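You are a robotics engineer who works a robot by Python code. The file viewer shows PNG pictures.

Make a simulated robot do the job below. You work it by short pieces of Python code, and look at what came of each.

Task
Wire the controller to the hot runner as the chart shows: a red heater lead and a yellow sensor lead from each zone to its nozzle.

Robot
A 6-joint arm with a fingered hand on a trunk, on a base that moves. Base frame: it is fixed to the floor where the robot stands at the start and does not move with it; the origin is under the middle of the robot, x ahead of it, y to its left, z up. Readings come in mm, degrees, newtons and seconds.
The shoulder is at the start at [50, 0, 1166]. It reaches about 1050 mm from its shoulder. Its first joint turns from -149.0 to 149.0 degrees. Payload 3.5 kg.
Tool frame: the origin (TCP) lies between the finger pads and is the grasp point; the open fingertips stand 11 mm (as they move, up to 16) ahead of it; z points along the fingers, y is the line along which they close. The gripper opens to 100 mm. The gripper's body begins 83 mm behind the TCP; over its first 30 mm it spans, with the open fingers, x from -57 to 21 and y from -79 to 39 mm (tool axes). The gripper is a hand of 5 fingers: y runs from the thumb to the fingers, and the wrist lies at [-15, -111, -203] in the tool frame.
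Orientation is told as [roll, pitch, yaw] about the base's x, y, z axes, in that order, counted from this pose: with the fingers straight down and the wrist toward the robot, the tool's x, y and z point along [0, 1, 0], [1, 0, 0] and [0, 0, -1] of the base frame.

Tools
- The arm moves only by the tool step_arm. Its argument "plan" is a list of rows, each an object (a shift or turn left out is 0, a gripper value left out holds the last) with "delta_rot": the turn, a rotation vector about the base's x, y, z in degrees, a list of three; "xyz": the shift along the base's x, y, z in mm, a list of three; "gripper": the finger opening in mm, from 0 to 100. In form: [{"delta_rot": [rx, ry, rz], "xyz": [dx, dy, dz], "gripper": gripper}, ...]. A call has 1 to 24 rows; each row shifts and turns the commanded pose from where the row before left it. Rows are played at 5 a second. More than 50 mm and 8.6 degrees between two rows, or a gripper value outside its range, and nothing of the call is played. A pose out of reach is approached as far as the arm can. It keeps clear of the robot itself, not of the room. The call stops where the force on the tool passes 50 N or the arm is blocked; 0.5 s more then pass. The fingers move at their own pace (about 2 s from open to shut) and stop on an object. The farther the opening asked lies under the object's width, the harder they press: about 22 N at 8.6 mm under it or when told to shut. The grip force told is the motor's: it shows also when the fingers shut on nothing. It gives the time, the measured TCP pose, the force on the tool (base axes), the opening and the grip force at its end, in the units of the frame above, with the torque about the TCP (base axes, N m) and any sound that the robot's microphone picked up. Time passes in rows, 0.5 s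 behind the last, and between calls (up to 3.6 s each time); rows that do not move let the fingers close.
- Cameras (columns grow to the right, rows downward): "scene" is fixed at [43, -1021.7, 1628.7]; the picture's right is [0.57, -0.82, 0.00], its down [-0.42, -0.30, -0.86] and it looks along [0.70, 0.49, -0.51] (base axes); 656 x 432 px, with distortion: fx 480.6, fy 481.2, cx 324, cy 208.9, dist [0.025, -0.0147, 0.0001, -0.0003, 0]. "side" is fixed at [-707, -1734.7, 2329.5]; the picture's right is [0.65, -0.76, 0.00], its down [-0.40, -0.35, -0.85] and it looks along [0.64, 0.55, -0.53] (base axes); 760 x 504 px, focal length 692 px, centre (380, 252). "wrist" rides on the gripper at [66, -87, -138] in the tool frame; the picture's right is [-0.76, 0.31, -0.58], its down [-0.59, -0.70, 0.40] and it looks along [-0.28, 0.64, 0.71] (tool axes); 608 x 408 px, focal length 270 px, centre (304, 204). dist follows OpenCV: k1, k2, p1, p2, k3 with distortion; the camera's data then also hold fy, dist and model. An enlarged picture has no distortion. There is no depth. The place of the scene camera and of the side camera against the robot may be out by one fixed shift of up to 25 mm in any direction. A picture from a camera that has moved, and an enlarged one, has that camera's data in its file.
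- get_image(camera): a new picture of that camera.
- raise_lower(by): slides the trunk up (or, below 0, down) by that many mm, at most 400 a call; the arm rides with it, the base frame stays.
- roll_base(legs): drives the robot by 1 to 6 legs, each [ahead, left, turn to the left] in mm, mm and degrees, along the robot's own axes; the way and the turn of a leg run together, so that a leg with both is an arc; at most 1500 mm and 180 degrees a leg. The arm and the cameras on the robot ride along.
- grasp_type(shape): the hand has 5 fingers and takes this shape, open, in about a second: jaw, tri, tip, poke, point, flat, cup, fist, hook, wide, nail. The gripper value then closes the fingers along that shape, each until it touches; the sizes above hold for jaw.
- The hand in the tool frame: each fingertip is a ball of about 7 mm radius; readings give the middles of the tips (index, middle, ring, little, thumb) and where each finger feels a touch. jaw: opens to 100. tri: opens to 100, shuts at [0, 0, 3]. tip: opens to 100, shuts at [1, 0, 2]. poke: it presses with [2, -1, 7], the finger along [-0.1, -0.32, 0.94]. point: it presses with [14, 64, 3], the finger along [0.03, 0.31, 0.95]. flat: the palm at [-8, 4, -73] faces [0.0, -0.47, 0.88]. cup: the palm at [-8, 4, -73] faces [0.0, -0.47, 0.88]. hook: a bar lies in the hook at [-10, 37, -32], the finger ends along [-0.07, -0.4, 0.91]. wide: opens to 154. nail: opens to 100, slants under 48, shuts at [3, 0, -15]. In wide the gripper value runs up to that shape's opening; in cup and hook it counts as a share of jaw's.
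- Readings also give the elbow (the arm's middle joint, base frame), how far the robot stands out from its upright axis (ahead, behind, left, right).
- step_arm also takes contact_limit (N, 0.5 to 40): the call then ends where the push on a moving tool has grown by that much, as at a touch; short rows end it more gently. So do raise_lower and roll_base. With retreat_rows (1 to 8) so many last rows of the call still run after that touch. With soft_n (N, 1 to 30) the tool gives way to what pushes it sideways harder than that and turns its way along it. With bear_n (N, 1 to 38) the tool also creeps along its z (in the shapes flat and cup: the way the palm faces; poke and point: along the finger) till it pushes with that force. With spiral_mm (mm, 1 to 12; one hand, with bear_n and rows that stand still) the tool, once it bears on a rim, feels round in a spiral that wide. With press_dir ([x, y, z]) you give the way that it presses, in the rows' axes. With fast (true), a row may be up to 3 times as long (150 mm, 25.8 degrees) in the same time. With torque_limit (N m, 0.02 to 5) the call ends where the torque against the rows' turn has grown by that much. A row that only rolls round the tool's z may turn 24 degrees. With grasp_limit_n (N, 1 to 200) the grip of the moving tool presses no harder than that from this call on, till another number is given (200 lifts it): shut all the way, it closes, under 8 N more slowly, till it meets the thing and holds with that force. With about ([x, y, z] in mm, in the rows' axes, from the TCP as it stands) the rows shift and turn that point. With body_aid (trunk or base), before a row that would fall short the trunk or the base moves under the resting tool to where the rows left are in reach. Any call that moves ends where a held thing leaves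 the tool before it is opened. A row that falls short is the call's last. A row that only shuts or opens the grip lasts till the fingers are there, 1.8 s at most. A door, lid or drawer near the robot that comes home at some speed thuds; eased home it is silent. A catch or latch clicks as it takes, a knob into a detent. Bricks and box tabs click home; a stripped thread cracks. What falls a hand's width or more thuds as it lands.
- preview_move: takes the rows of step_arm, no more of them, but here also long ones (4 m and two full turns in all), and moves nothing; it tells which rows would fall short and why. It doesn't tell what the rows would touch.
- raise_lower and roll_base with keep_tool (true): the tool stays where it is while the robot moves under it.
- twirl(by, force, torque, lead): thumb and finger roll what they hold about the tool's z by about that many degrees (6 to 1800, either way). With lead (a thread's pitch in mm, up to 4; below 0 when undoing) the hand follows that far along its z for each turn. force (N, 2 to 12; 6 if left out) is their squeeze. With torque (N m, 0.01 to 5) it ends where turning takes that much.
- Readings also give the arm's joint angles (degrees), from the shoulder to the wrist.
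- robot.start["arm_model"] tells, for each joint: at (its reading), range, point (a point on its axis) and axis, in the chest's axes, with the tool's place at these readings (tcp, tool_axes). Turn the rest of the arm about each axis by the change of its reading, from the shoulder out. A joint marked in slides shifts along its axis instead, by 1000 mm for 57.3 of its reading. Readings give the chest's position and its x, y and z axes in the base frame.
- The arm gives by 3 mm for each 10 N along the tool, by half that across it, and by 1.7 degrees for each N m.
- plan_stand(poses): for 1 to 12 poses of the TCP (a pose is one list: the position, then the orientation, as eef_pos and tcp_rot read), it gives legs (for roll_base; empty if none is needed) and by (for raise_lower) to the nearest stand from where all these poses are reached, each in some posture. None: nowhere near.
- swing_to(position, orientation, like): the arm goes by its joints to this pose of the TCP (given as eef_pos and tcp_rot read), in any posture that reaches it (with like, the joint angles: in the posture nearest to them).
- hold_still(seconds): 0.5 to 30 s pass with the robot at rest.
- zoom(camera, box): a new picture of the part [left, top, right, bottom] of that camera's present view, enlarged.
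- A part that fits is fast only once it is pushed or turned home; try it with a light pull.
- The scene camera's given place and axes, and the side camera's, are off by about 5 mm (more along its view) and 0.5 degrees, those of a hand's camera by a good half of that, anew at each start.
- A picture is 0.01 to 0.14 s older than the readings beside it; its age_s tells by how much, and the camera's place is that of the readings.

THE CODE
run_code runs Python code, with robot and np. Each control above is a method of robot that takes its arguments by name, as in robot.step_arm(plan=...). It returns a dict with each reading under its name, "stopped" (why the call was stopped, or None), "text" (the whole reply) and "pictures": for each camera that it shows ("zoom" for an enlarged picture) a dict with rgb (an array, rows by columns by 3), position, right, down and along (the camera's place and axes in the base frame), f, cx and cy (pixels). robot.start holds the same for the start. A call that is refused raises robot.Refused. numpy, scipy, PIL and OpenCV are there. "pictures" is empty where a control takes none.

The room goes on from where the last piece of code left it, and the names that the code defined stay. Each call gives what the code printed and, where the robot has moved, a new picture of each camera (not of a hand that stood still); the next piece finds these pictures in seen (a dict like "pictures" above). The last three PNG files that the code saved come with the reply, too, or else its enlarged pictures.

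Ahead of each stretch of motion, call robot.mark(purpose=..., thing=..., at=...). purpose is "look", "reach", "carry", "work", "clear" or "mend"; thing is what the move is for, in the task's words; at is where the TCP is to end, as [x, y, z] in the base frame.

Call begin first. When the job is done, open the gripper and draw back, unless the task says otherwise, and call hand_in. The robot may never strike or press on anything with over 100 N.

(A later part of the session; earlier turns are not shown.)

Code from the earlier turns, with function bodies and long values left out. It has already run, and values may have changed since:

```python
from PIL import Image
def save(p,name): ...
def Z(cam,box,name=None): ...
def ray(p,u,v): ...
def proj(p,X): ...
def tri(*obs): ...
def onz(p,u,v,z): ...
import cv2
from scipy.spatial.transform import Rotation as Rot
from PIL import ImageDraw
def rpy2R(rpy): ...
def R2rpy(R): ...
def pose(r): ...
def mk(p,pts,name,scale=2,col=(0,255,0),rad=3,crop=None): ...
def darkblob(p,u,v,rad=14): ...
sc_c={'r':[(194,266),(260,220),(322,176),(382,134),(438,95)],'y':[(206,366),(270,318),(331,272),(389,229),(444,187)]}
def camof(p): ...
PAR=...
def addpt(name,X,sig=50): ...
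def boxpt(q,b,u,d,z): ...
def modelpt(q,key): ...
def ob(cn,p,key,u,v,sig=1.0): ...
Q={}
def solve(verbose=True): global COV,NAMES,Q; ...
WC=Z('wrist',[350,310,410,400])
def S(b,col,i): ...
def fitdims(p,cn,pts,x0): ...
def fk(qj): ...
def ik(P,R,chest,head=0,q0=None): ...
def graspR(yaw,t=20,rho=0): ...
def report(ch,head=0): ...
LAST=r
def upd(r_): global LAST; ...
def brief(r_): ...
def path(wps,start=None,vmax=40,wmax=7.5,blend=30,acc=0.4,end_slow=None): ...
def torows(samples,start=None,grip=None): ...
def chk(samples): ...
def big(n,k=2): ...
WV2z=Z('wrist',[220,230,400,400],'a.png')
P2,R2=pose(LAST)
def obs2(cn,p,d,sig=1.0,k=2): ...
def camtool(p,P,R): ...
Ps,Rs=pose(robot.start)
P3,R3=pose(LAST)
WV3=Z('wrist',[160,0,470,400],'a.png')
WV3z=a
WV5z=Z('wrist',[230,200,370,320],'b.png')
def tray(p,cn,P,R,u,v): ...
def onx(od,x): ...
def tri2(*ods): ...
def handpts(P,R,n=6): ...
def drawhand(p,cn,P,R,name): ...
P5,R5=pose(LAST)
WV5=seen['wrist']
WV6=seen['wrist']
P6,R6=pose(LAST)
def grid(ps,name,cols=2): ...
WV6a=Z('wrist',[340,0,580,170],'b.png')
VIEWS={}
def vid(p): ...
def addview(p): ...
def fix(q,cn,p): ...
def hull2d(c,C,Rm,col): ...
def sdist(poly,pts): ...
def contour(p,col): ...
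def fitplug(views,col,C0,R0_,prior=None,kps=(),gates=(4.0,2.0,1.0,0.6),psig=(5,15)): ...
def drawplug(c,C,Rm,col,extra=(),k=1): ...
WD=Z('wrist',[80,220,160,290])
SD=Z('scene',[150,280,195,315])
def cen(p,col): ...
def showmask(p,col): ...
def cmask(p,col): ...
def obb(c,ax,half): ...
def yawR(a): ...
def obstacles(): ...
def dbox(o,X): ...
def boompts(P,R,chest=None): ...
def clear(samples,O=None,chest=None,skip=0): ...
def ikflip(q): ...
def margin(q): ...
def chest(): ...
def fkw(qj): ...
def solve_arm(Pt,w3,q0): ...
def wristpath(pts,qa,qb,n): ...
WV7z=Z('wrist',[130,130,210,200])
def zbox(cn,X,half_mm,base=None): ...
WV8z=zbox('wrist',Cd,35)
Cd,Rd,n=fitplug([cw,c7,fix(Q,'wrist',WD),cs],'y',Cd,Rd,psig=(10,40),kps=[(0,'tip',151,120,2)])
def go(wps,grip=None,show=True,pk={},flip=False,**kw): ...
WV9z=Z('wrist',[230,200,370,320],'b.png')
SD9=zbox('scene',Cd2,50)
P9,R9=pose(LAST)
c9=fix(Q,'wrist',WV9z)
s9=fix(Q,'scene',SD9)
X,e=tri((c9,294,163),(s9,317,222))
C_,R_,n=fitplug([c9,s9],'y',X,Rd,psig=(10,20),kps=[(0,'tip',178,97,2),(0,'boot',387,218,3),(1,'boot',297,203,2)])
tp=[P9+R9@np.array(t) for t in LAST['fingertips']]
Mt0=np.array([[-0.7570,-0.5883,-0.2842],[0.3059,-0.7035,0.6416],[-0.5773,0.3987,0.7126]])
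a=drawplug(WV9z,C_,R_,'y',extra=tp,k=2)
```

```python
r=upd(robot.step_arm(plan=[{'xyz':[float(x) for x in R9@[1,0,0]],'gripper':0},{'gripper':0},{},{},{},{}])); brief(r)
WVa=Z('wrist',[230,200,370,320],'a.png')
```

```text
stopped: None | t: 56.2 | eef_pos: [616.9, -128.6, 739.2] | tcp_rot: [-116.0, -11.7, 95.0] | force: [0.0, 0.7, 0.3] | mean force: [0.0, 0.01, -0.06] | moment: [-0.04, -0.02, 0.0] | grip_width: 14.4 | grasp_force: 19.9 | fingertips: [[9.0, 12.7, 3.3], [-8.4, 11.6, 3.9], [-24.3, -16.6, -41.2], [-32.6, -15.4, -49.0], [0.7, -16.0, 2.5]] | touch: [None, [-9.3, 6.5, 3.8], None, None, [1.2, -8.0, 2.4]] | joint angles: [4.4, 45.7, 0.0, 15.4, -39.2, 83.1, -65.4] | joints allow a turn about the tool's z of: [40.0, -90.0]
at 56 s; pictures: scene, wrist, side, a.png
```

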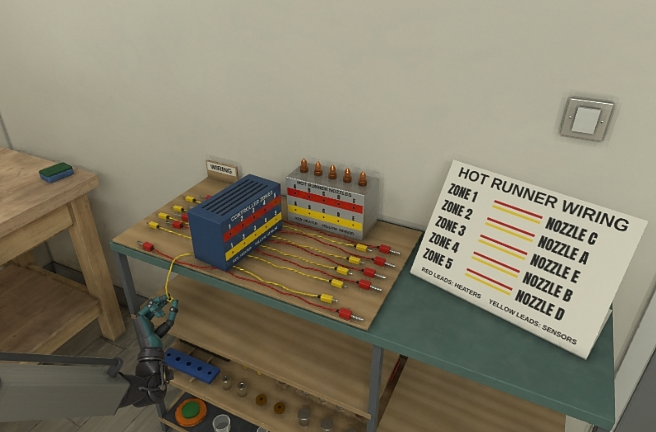

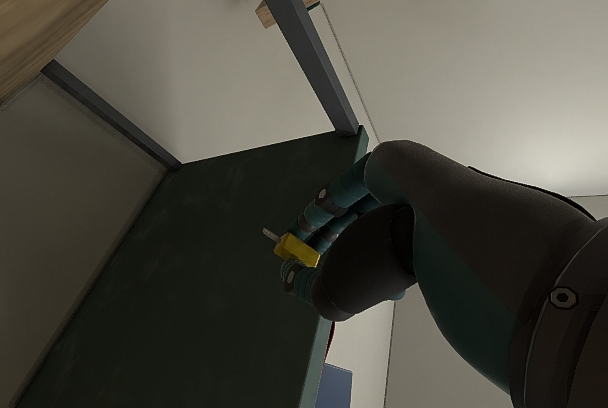

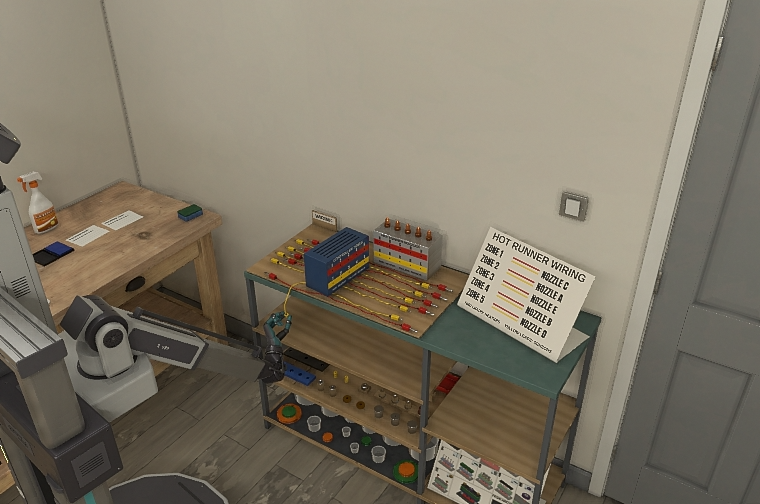

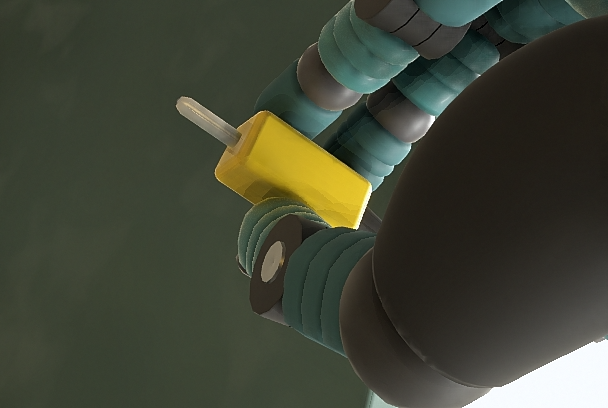

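```python
r=upd(robot.hold_still(seconds=1.0)); brief(r)
WVa=Z('wrist',[230,200,370,320],'a.png')
Pn,Rn=pose(LAST); qa=ikflip(ik(Pn,Rn,*chest())); Pp=np.array([525,-175,885.]); Rp=graspR(172,8); qb=ik(Pp,Rp,*chest()); print(qa,qb)
sm,qs=wristpath([Pn,[540,-140,770],Pp],qa,qb,30); print(qs[::3]); print(clear(sm))
anchor=np.array([700,-172,861.])
for p_,R_ in sm[::3]: print(p_,np.linalg.norm(p_-22*R_[:,0]-anchor).round(0),R_[:,0]*10)
rows=torows(sm); print(max(np.linalg.norm(x['delta_rot']) for x in rows),max(np.linalg.norm(x['xyz']) for x in rows))
print(robot.preview_move(plan=rows[:24])['text'])
```

```text
stopped: None | t: 57.4 | eef_pos: [616.9, -128.6, 739.2] | tcp_rot: [-116.0, -11.7, 95.0] | force: [0.1, 0.7, -0.2] | mean force: [0.0, 0.05, 0.1] | moment: [0.02, 0.0, -0.02] | grip_width: 10.8 | grasp_force: 21.9 | fingertips: [[8.4, 11.8, 2.8], [-8.0, 10.7, 2.8], [-23.1, -20.8, -51.8], [-30.7, -18.8, -60.5], [1.8, -10.9, 2.6]] | touch: [[8.1, 7.6, 3.2], [-9.3, 5.9, 3.8], None, None, [1.6, -6.2, 2.6]] | joint angles: [4.4, 45.7, 0.0, 15.4, -39.2, 83.1, -65.4]
[  4.4  45.7   0.   15.4 -39.4  83.1 -65.5] [  8.2  82.9   0.   10.4  36.9 -90.8 -89.7]
[[  4.1  45.6   0.   14.8 -38.3  80.7 -65.8]
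 [  1.   46.3   0.   10.7 -30.8  63.5 -68.2]
 [ -2.6  48.8   0.    7.2 -22.7  45.2 -70.8]
 [ -5.5  53.1   0.    4.7 -14.7  26.8 -73.3]
 [ -7.   58.7   0.    3.2  -6.6   8.4 -75.9]
 [ -6.8  65.1   0.    2.5   1.5 -10.  -78.4]
 [ -4.7  71.4   0.    2.8   9.5 -28.3 -81. ]
 [ -1.2  76.8   0.    4.   17.6 -46.7 -83.6]
 [  3.   80.7   0.    6.2  25.7 -65.1 -86.1]
 [  6.9  82.6   0.    9.1  33.7 -83.5 -88.7]]
{}
[ 614.7 -128.9  740.1] 143.0 [ 4.   2.  -8.9]
[ 600.4 -131.5  747.2] 145.0 [ 2.2  1.  -9.7]
[ 586.3 -134.7  756.7] 145.0 [  0.1   0.5 -10. ]
[ 573.6 -138.5  768. ] 145.0 [-2.   0.4 -9.8]
[ 562.3 -142.7  781.2] 145.0 [-4.   0.9 -9.1]
[ 552.3 -147.6  796.3] 144.0 [-5.8  1.6 -8. ]
[ 543.8 -152.9  813.3] 145.0 [-7.3  2.4 -6.4]
[ 536.6 -158.8  832.1] 146.0 [-8.5  3.  -4.3]
[ 530.8 -165.2  852.8] 149.0 [-9.4  2.9 -2. ]
[ 526.4 -172.1  875.4] 153.0 [-9.8  2.   0.5]
5.775055945818 8.203293339411132
every row is in reach
fingertips at the last pose, as now bent (base frame): [[528.0, -151.0, 839.0], [543.0, -157.0, 843.0], [534.0, -174.0, 905.0], [541.0, -172.0, 916.0], [526.0, -173.0, 846.0]]
at 57 s; pictures: scene, wrist, side, a.png
```

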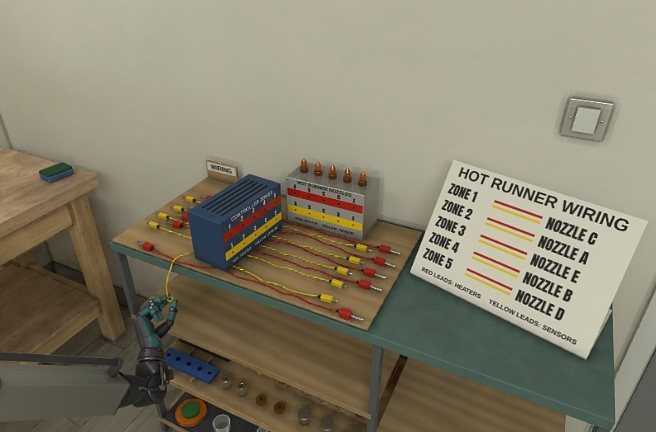

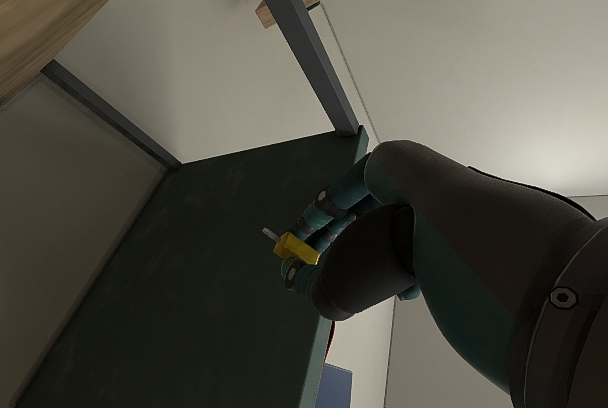

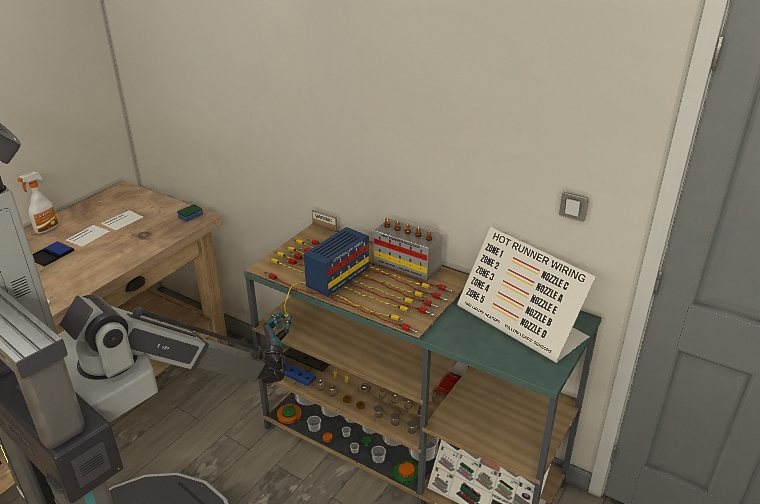

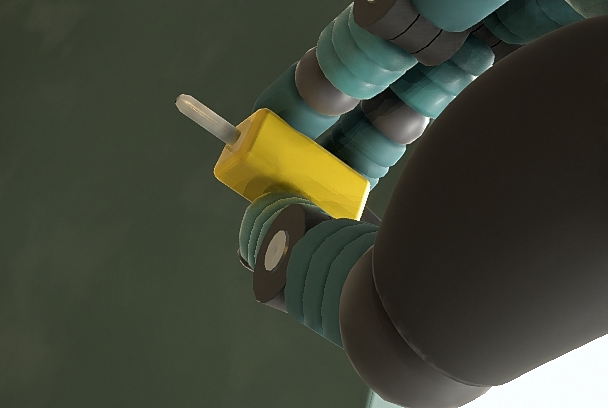

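```python
sm,qs=wristpath([Pn,[540,-140,770],Pp],qa,qb,24)
r=upd(robot.step_arm(plan=torows(sm))); brief(r)
assert not r['stopped']
a=Z('scene',[120,200,300,340],'a.png')
robot.mark(purpose='work',thing='draw yellow sensor lead 1 out from under the controller',at=[450,-260,880])
r=go([([455,-215,880],graspR(176,8))],pk=dict(vmax=4,acc=1),contact_limit=4)
b=Z('scene',[120,200,300,340],'b.png'); WVb=Z('wrist',[230,200,370,320],'c.png')
```

```text
stopped: None | t: 63.3 | eef_pos: [523.7, -174.8, 884.5] | tcp_rot: [8.1, 0.4, 81.9] | force: [-0.9, -0.1, 0.4] | moment: [0.02, 0.02, -0.01] | grip_width: 5.9 | grasp_force: 22.6 | fingertips: [[8.1, 9.9, 3.1], [-14.0, 5.8, 2.0], [-22.8, -19.1, -55.0], [-32.0, -17.5, -63.1], [-2.0, -12.1, 3.3]] | touch: [[8.4, 6.0, 2.9], [-13.7, 5.0, 2.0], None, None, [-2.5, -8.0, 3.2]] | joint angles: [8.1, 82.9, 0.0, 10.3, 36.8, -90.7, -89.3] | joints allow a turn about the tool's z of: [200.0, -40.0]
stopped: stopped in row 11: the force on the tool changed by as much as was asked; the commanded pose now lies on the row's line, as far along as the tool got | t: 66.2 | eef_pos: [495.6, -193.3, 884.1] | tcp_rot: [8.0, -0.1, 83.6] | force: [5.5, 0.8, -0.5] | moment: [0.03, -0.04, -0.05] | grip_width: 1.3 | grasp_force: 22.1 | fingertips: [[7.9, 7.7, 2.7], [-6.8, 7.7, 4.1], [-22.8, -19.1, -55.0], [-32.0, -17.5, -63.1], [-0.3, -12.5, 2.9]] | touch: [[7.1, 3.6, 3.0], [-6.5, 7.0, 4.0], None, None, [0.7, -7.3, 2.9]] | joint angles: [10.1, 82.5, 0.0, 9.1, 36.6, -92.7, -92.7] | joints allow a turn about the tool's z of: [210.0, -40.0] | stopped in row 11: the force on the tool changed by as much as was asked; the commanded pose now lies on the row's line, as far along as the tool got
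at 66 s; pictures: scene, wrist, side, a.png, b.png, c.png
```

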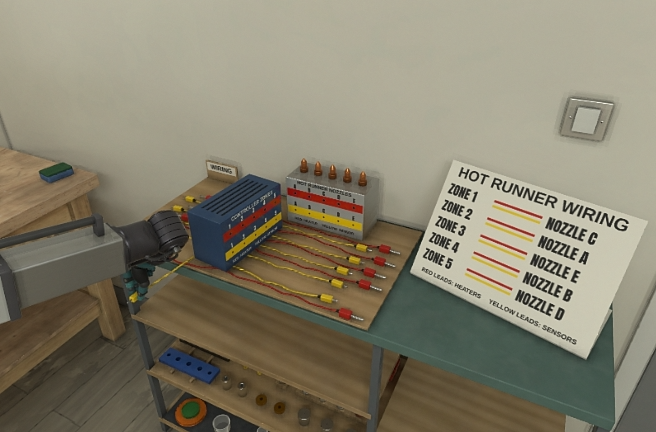

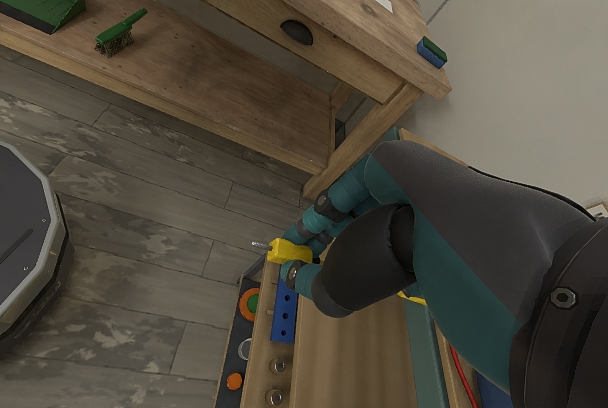

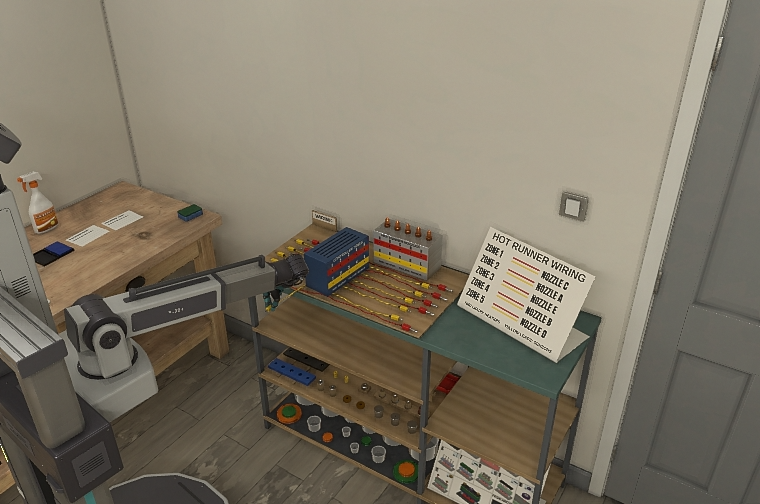

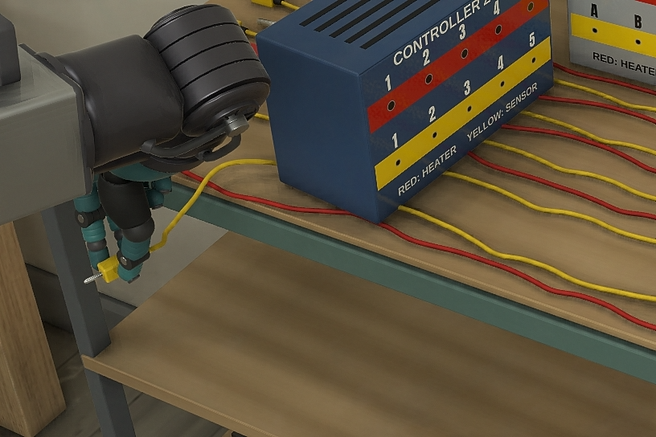

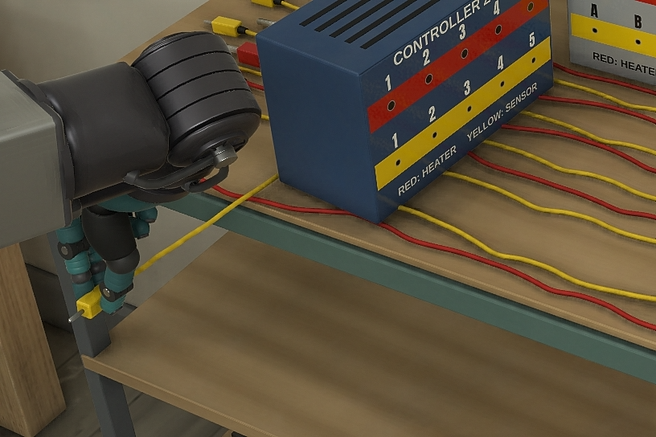

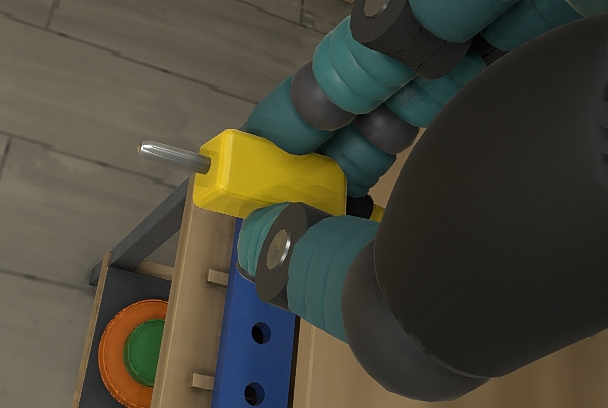

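```python
for i in range(3):
    r=upd(robot.hold_still(seconds=1.0)); print(r['t'],r['mean force'],r['grip_width'],r['fingertips'][:2],r['fingertips'][4],r.get('touch'))
b=Z('scene',[120,200,300,340],'b.png'); WVb=Z('wrist',[230,200,370,320],'c.png')
```

```text
67.2 [5.34, 0.47, -0.23] 3.4 [[6.6, 9.1, 3.4], [-7.9, 6.7, 4.2]] [-0.3, -12.5, 2.9] [[4.4, 4.6, 2.2], [-6.6, 6.8, 4.5], None, None, [0.8, -6.1, 3.6]]
68.2 [5.59, 0.56, -0.58] 3.4 [[6.6, 9.1, 3.4], [-7.9, 6.7, 4.2]] [-0.3, -12.5, 2.9] [[5.2, 4.8, 1.8], [-7.1, 6.8, 4.2], None, None, [1.1, -6.5, 2.2]]
69.2 [5.88, 0.67, -0.36] 3.4 [[6.6, 9.1, 3.4], [-7.9, 6.7, 4.2]] [-0.3, -12.5, 2.9] [[5.1, 5.3, 1.7], [-7.7, 7.5, 4.7], None, None, [0.8, -7.5, 3.1]]
at 69 s; pictures: scene, wrist, side, b.png, c.png
```

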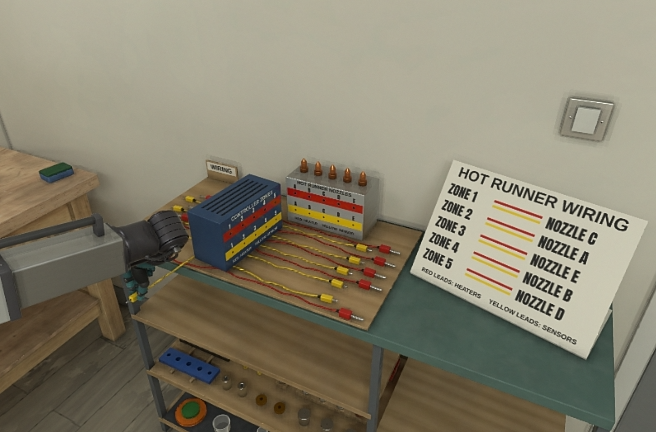

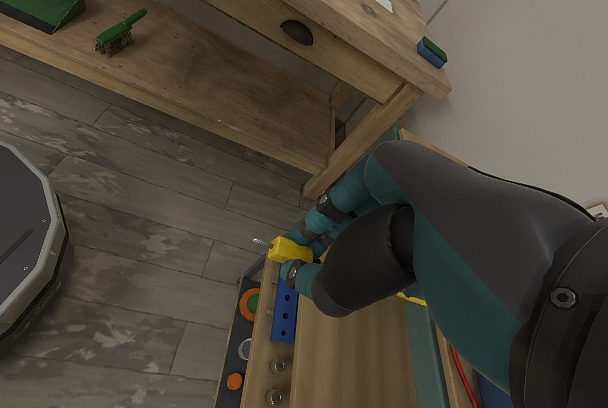

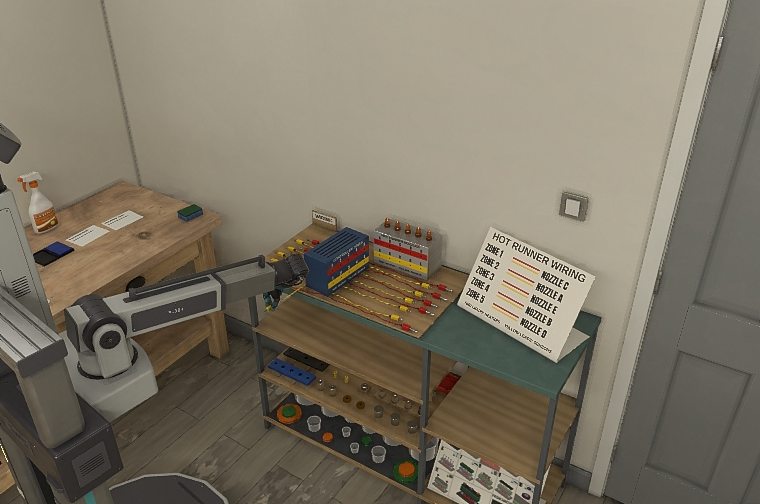

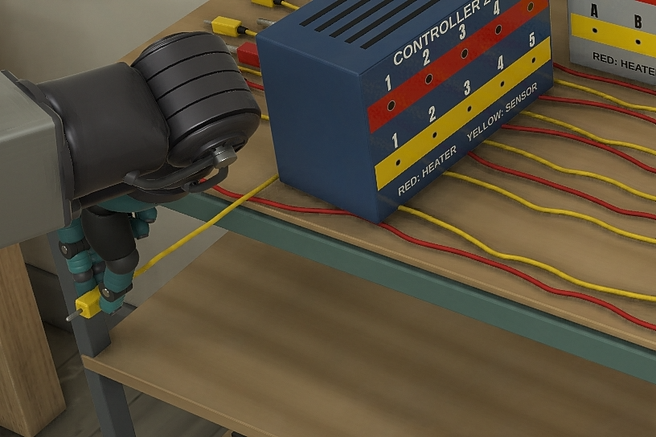

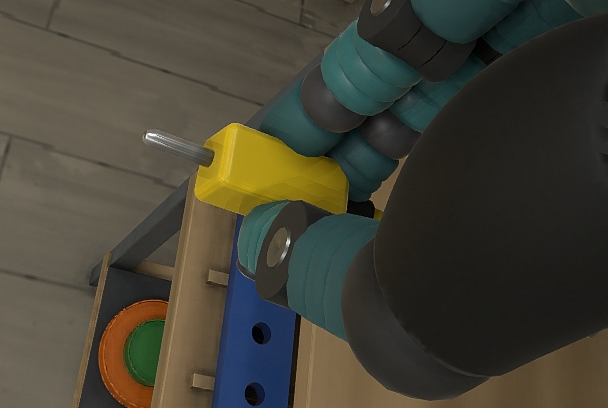

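```python
d=np.array([-0.99,-0.1,0.05])
for i in range(8):
    r=upd(robot.step_arm(plan=[{'xyz':[float(x) for x in d*2]}]))
    print(r['t'],r['eef_pos'],r['force'],r['grip_width'],r.get('touch'),r['stopped'])
    if r['stopped'] or np.linalg.norm(r['force'])>12.5: break
b=Z('scene',[120,200,300,340],'b.png'); WVb=Z('wrist',[230,200,370,320],'c.png')
```

```text
69.9 [494.1, -193.1, 883.5] [7.4, 1.1, -1.5] 3.4 [[5.1, 5.3, 1.8], [-7.2, 6.9, 3.6], None, None, [0.8, -7.6, 2.3]] None
70.4 [494.1, -193.2, 883.7] [9.9, 0.9, -1.3] 3.5 [[5.0, 5.2, 1.6], [-8.4, 6.0, 4.6], None, None, [0.7, -6.8, 2.9]] None
70.9 [491.8, -192.2, 883.6] [12.3, 0.7, -0.9] 3.5 [[5.0, 4.8, 2.0], [-7.6, 6.9, 3.6], None, None, [1.3, -6.8, 3.1]] None
71.5 [491.4, -192.9, 883.1] [15.9, 1.2, -1.4] 3.5 [[4.4, 5.3, 2.2], [-8.3, 6.3, 3.2], None, None, [0.9, -6.5, 3.8]] None
at 72 s; pictures: scene, wrist, side, b.png, c.png
```

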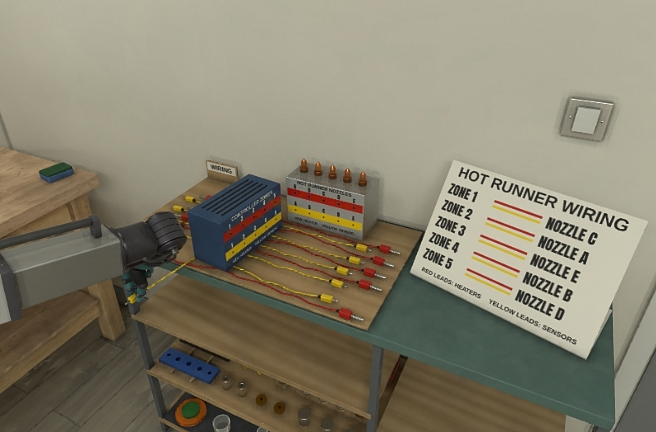

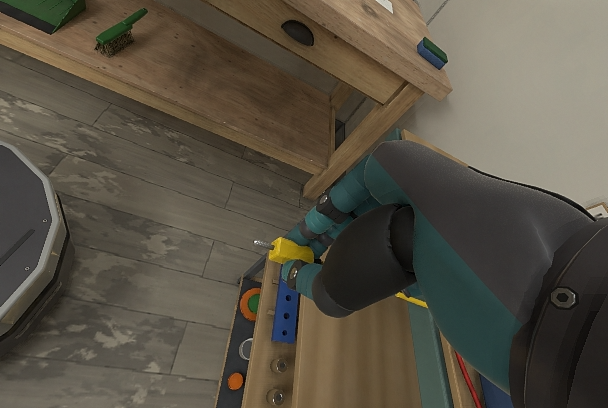

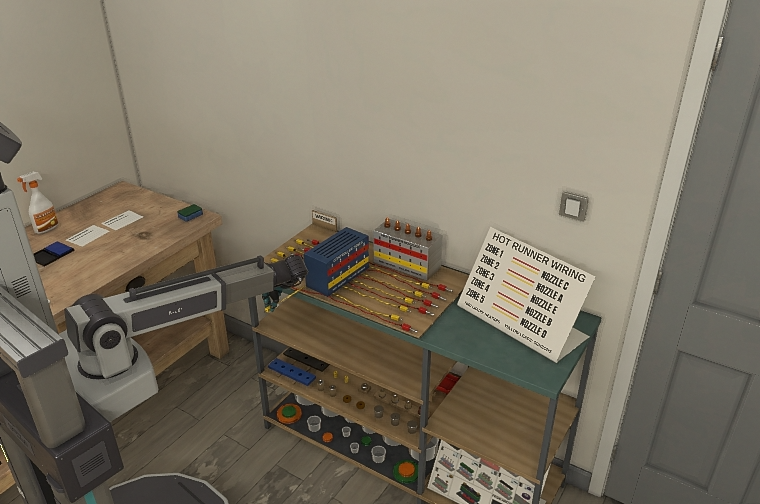

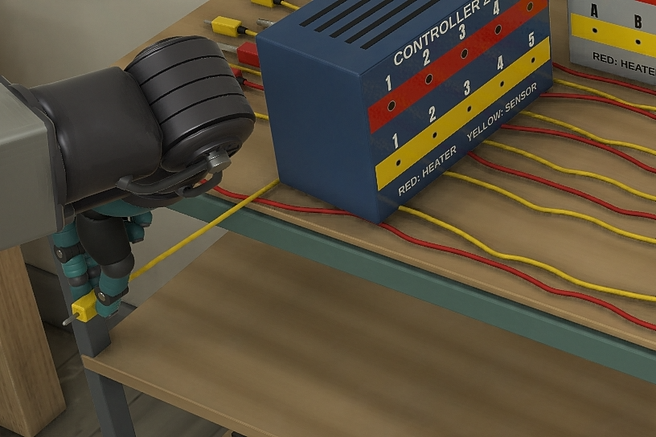

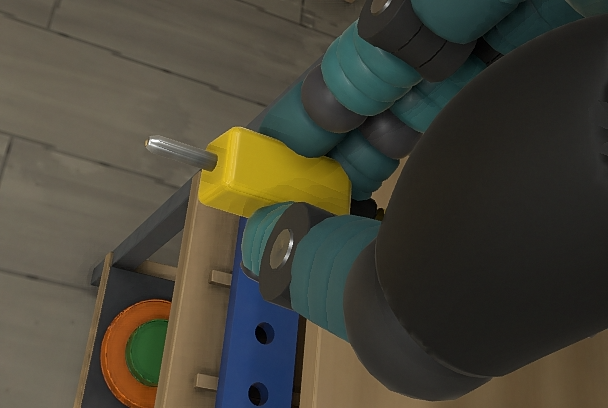

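```python
for i in range(2):
    r=upd(robot.hold_still(seconds=1.0)); print(r['t'],r['mean force'],r['grip_width'],r.get('touch'))
def ctrl_shift():
    p=Z('scene',[215,185,295,265]); out=[]
    for k in 'ry':
        for i in (0,4):
            try:
                u,v,_=darkblob(p,*sc_c[k][i][:2]); out.append((round(float(u-sc_c[k][i][0]),2),round(float(v-sc_c[k][i][1]),2)))
            except Exception as e: out.append(None)
    return out
print(ctrl_shift())
b=Z('scene',[165,235,245,290],'b.png')
```

```text
73.1 [14.5, 1.53, -1.4] 2.4 [[5.3, 7.3, 2.9], [-9.1, 7.9, 4.5], None, None, [0.4, -5.7, 3.2]]
74.2 [13.42, 1.63, -1.01] 2.4 [[4.1, 6.7, 3.0], [-10.0, 7.2, 5.3], None, None, [0.1, -5.8, 2.8]]
[(1.1, -0.19), (-1.81, -0.76), (1.11, -0.11), (-1.78, -0.66)]
at 74 s; pictures: scene, wrist, side, b.png
```

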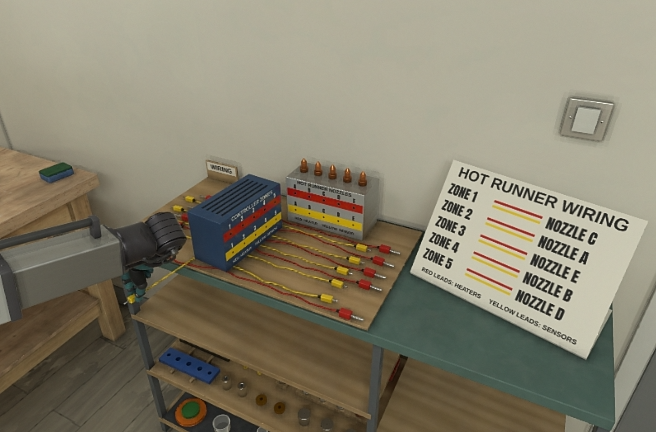

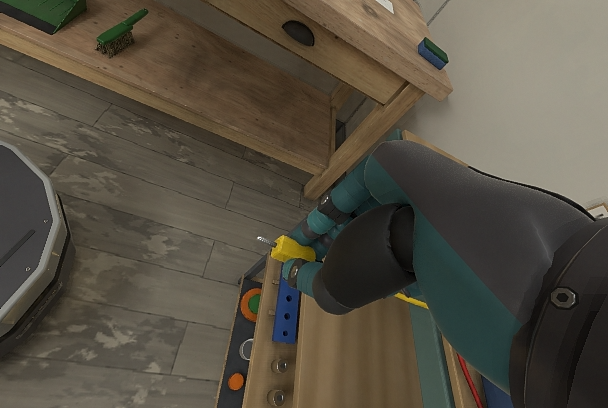

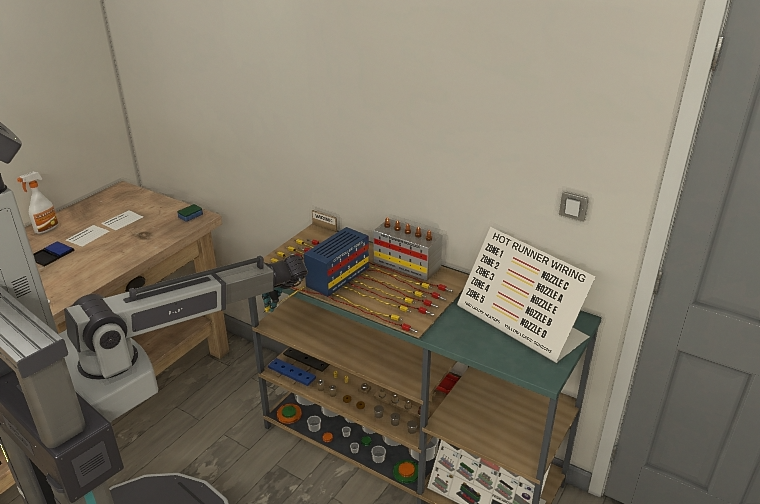

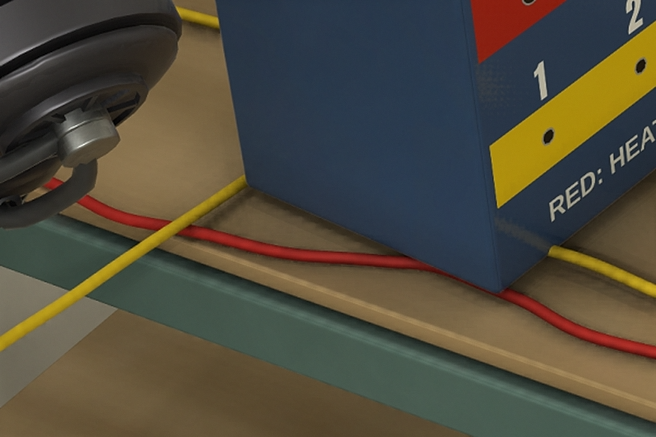

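```python
robot.mark(purpose='mend',thing='lay the plug of yellow sensor lead 1 back on the board',at=[675,18,874])
anchor=np.array([695,-176,861.])
def arc(a,rad,z): return anchor*[1,1,0]+[rad*np.cos(np.radians(a)),rad*np.sin(np.radians(a)),z]
wps=[(arc(184,190,890),graspR(173,8)),(arc(160,182,915),graspR(155,8)),(arc(130,178,930),graspR(128,8)),(arc(105,180,925),graspR(106,8)),(arc(96,190,895),graspR(100,8))]
sm=path(wps,vmax=25,blend=20); print(len(sm),chk(sm),clear(sm))
r=go(wps,pk=dict(vmax=25,blend=20))
WVc=Z('wrist',[230,200,370,320],'a.png'); b=Z('scene',[110,180,230,280],'b.png'); print(ctrl_shift())
```

```text
15 [] {'board': (23.5, 14, 0)}
stopped: None | t: 77.7 | eef_pos: [671.6, 14.0, 897.1] | tcp_rot: [8.5, 0.3, 10.7] | force: [0.0, -0.8, 0.0] | moment: [-0.02, 0.01, -0.03] | grip_width: 0.0 | grasp_force: 15.0 | fingertips: [[8.6, 7.8, 2.2], [-8.6, 3.7, 3.6], [-22.8, -19.1, -55.0], [-32.0, -17.5, -63.1], [3.8, -10.8, 3.5]] | touch: [[8.6, 6.4, 1.8], [-8.4, 4.3, 4.0], None, None, [4.0, -7.0, 3.9]] | joint angles: [-12.4, 84.1, 0.0, 11.9, 7.7, -47.2, 1.2] | joints allow a turn about the tool's z of: [100.0, -90.0]
[(1.0, -0.26), (-1.54, -0.86), (1.01, -0.23), (-1.45, -0.86)]
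at 78 s; pictures: scene, wrist, side, a.png, b.png
```

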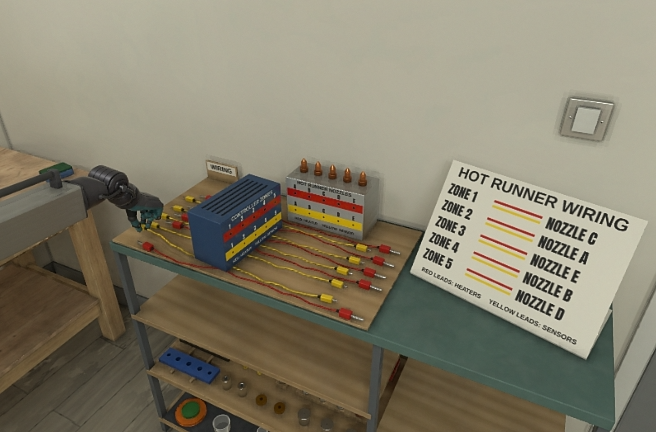

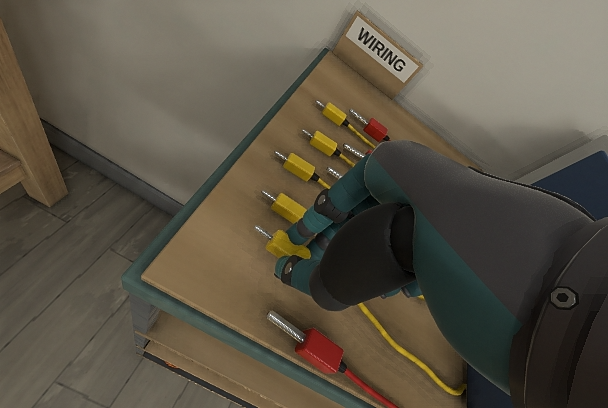

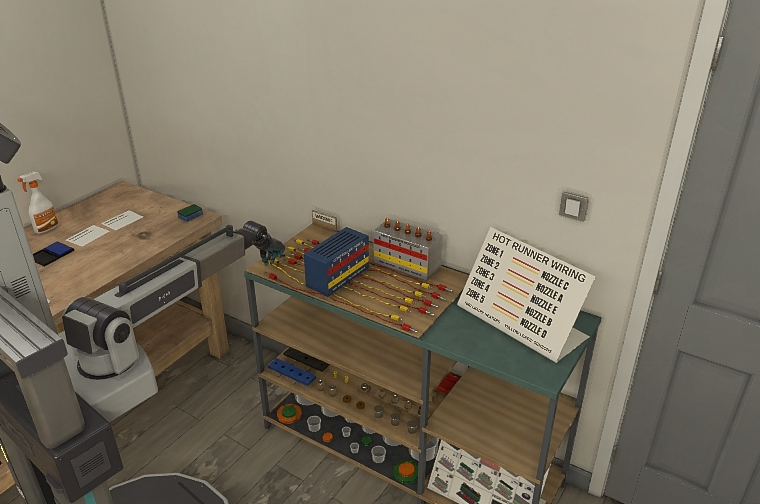

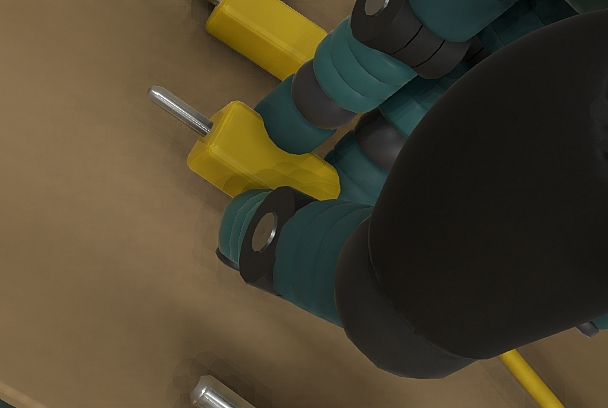

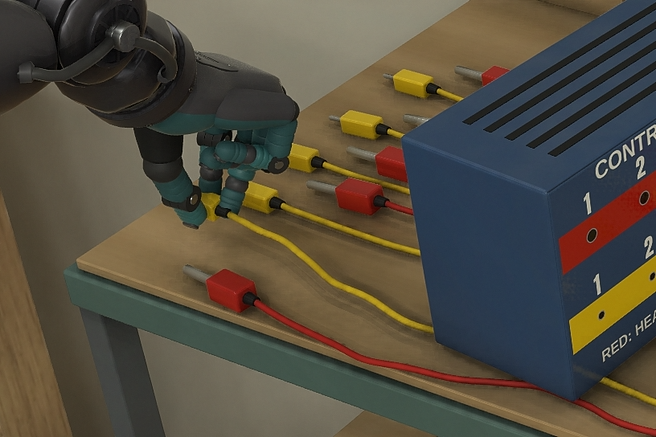

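```python
Pn,Rn=pose(LAST)
r=go([([668,18,874.5],Rn)],pk=dict(vmax=12))
robot.mark(purpose='clear',thing='plug of yellow sensor lead 1',at=[668,18,930])
r=upd(robot.step_arm(plan=[{'gripper':26}])); brief(r)
r=go([([670,18,930],Rn)],pk=dict(vmax=25))
WVc=Z('wrist',[200,200,370,330],'a.png'); b=Z('scene',[110,180,230,280],'b.png')
WVw=Z('wrist',[0,60,330,300],'c.png'); big('c.png')
```

```text
stopped: None | t: 79.6 | eef_pos: [666.9, 17.8, 873.2] | tcp_rot: [8.3, 0.3, 10.2] | force: [-0.1, 0.2, -0.3] | moment: [0.0, 0.0, 0.0] | grip_width: 0.0 | grasp_force: 15.3 | fingertips: [[8.6, 7.8, 2.2], [-8.6, 3.7, 3.6], [-22.8, -19.1, -55.0], [-32.0, -17.5, -63.1], [3.8, -10.8, 3.5]] | touch: [[9.5, 7.3, 2.0], [-7.5, 3.6, 3.9], None, None, [4.2, -6.9, 3.6]] | joint angles: [-12.8, 82.3, 0.0, 11.9, 7.0, -45.3, 2.3] | joints allow a turn about the tool's z of: [100.0, -90.0]
stopped: None | t: 80.8 | eef_pos: [666.9, 17.9, 873.2] | tcp_rot: [8.3, 0.2, 10.1] | force: [-0.4, 0.2, 0.0] | mean force: [-0.01, -0.11, 0.0] | moment: [0.01, 0.02, -0.02] | grip_width: 27.9 | grasp_force: 0.0 | fingertips: [[9.5, 20.5, 4.2], [-9.1, 21.0, 3.6], [-24.3, -16.5, -40.7], [-32.5, -15.0, -49.6], [0.0, -20.7, 3.2]] | joint angles: [-12.8, 82.3, 0.0, 11.9, 7.0, -45.3, 2.3] | joints allow a turn about the tool's z of: [100.0, -90.0]
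stopped: None | t: 82.2 | eef_pos: [669.5, 16.4, 930.6] | tcp_rot: [8.2, 0.2, 10.6] | force: [-0.1, 0.0, 0.7] | moment: [0.01, 0.02, -0.02] | grip_width: 27.7 | grasp_force: 0.0 | fingertips: [[9.5, 20.5, 4.2], [-9.1, 21.0, 3.6], [-24.3, -16.5, -40.7], [-32.5, -15.0, -49.6], [0.0, -20.7, 3.2]] | joint angles: [-12.7, 87.0, 0.0, 11.7, 7.0, -50.0, 2.2] | joints allow a turn about the tool's z of: [100.0, -90.0]
at 83 s; pictures: scene, wrist, side, a.png, b.png, c.png
```

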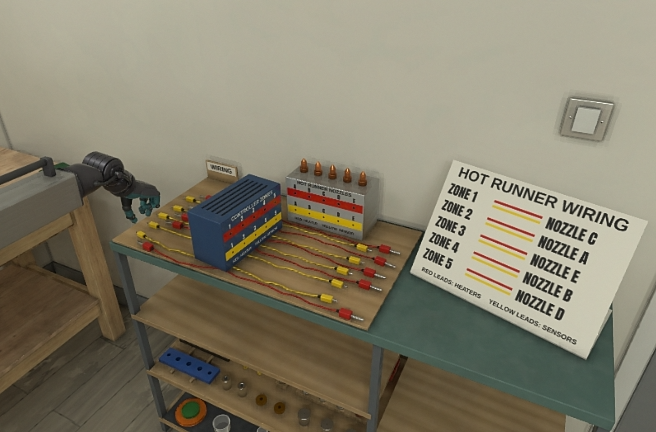

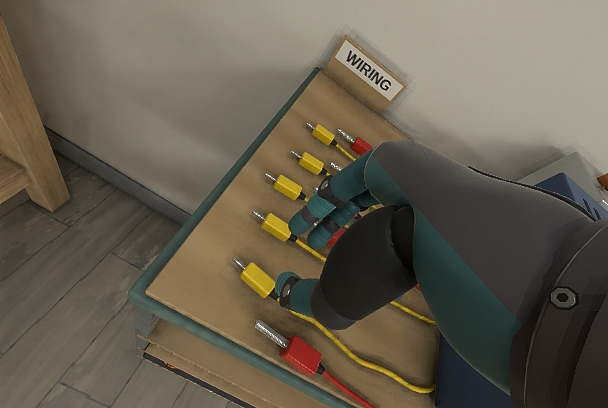

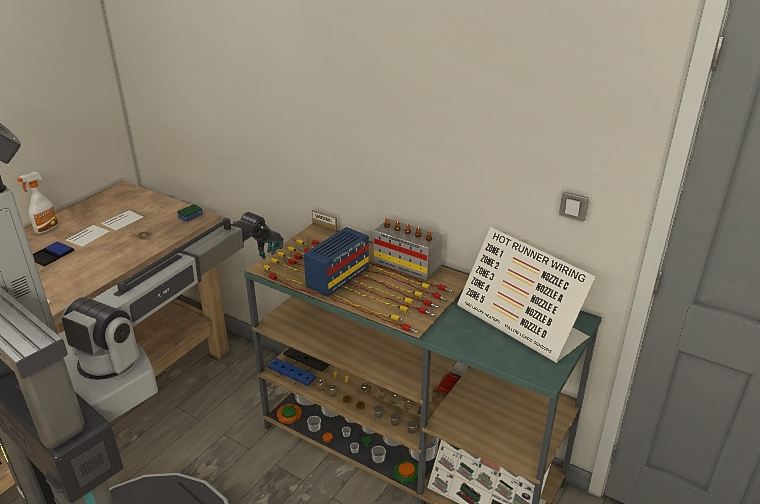

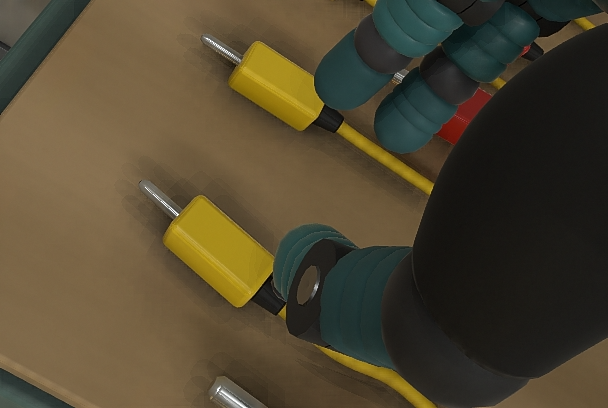

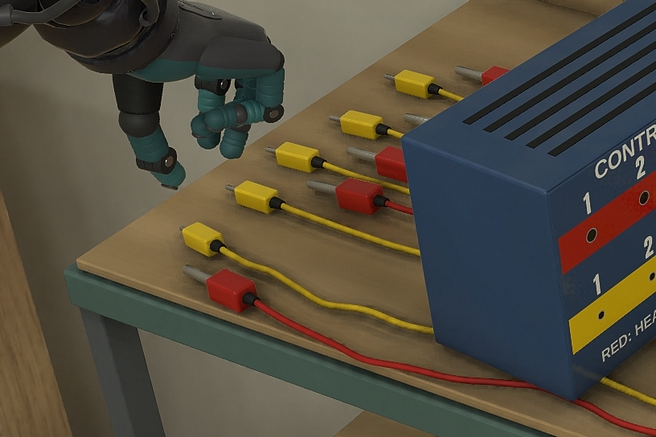

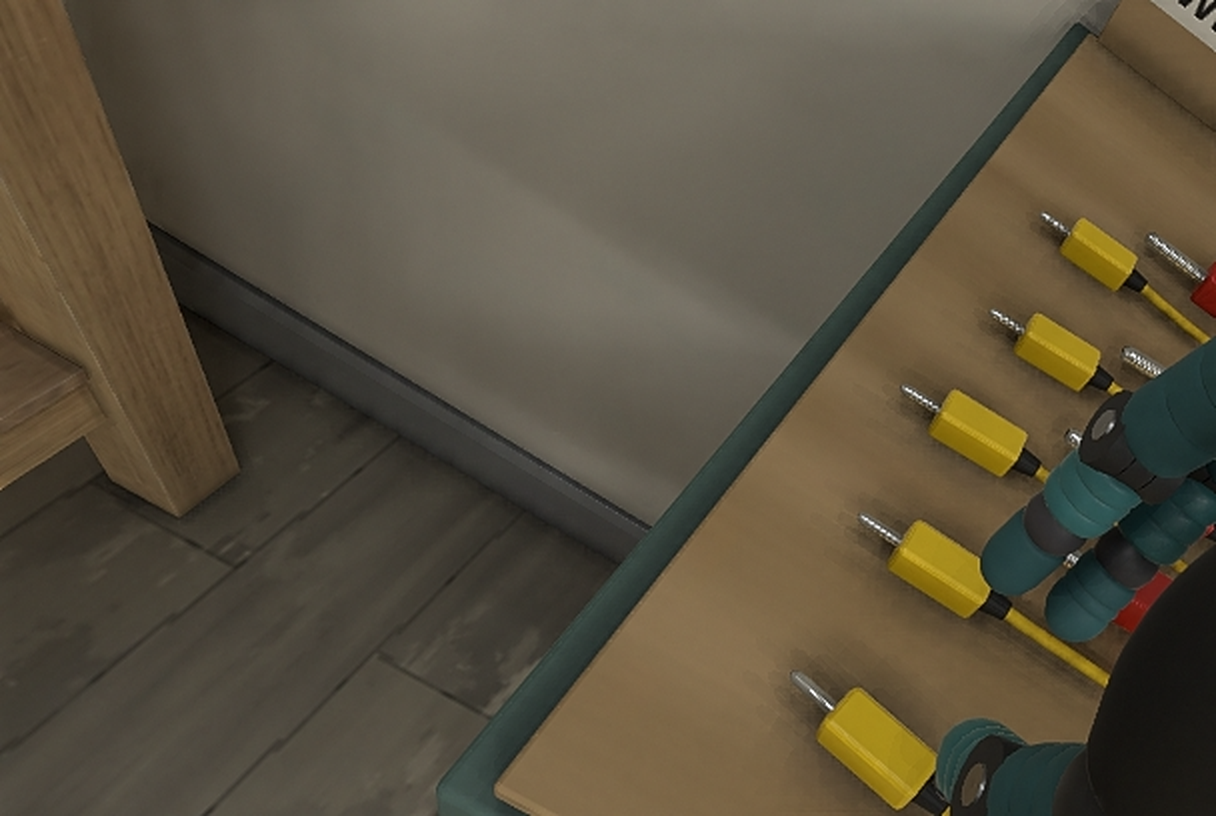

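```python
cw=fix(Q,'wrist',WVw)
FLc=np.array([Q['FL_0'],Q['FL_1'],0]); Rb=yawR(8.65)
def bc(X): v=Rb.T@(np.asarray(X,float)-FLc); return np.array([v[0],-v[1]])
def cb(d,l,z=860.4): return FLc+Rb@[d,-l,0]+[0,0,z]
print('FL',FLc,'BL',bc([Q['BL_0'],Q['BL_1'],0]))
print('skirting',[bc(onz(cw,u/2,v/2,0)) for u,v in [(185,305),(400,436),(615,560)]])
print('shelf back corner',bc(onz(cw,1078/2,22/2,853)))
print('sign',[ (bc(modelpt(Q,('p',n))),modelpt(Q,('p',n))[2].round()) for n in('sTL','sTR')])
for b_ in 'ch': print(b_,[bc(modelpt(Q,('k',b_,su,sd,0))) for su in(-1,1) for sd in (0,1)])
for n in ('yt4','rt4','yt5','rt5'): print(n,bc([Q[n+'_0'],Q[n+'_1'],0]))
c5=fix(Q,'wrist',WV5)
def ortho(c,name,z=863,d0=450,d1=-30,l0=-30,l1=800,res=0.7):
    D,L=np.meshgrid(np.arange(d0,d1,-res),np.arange(l0,l1,res),indexing='ij')
    G=FLc+D[...,None]*Rb[:,0]-L[...,None]*Rb[:,1]+[0,0,z]
    uv=proj(c,G).astype(np.float32); im=cv2.remap(np.asarray(c['rgb']).astype(np.uint8),uv[...,0],uv[...,1],cv2.INTER_CUBIC)
    im=Image.fromarray(im); dr=ImageDraw.Draw(im)
    for l in range(0,int(l1),100): dr.line([(l-l0)/res,0,(l-l0)/res,8],fill=(0,255,0)); dr.text(((l-l0)/res+2,8),str(l),fill=(0,255,0))
    for d in range(0,int(d0),50): dr.line([0,(d0-d)/res,8,(d0-d)/res],fill=(0,255,0)); dr.text((10,(d0-d)/res-5),str(d),fill=(0,255,0))
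    if name: im.save(name)
    return np.array(im)
ortho(fix(Q,'wrist',WC),'a.png',l1=500); ortho(fix(Q,'wrist',WV3),'b.png',l1=500); ortho(fix(Q,'wrist',WV6a),'c.png',l0=250,l1=750)
```

```text
FL [609.2  77.9   0. ] BL [414.3   3.6]
skirting [array([ 431.2, -684.5]), array([ 428.6, -430.9]), array([ 433.2, -161.9])]
shelf back corner [433.6 -11.3]
sign [(array([414.7,   8.1]), np.float64(921.0)), (array([413.4, 122. ]), np.float64(922.0))]
c [array([ 21.9, 369.6]), array([ 33., 261.]), array([258.8, 393.9]), array([269.9, 285.4])]
h [array([298.5, 384.4]), array([406.6, 384.3]), array([298.7, 622.5]), array([406.8, 622.5])]
yt4 [197.6  35.1]
rt4 [220.7  80.9]
yt5 [261.2  27.1]
rt5 [288.9  69.6]
at 83 s; pictures: a.png, b.png, c.png
```

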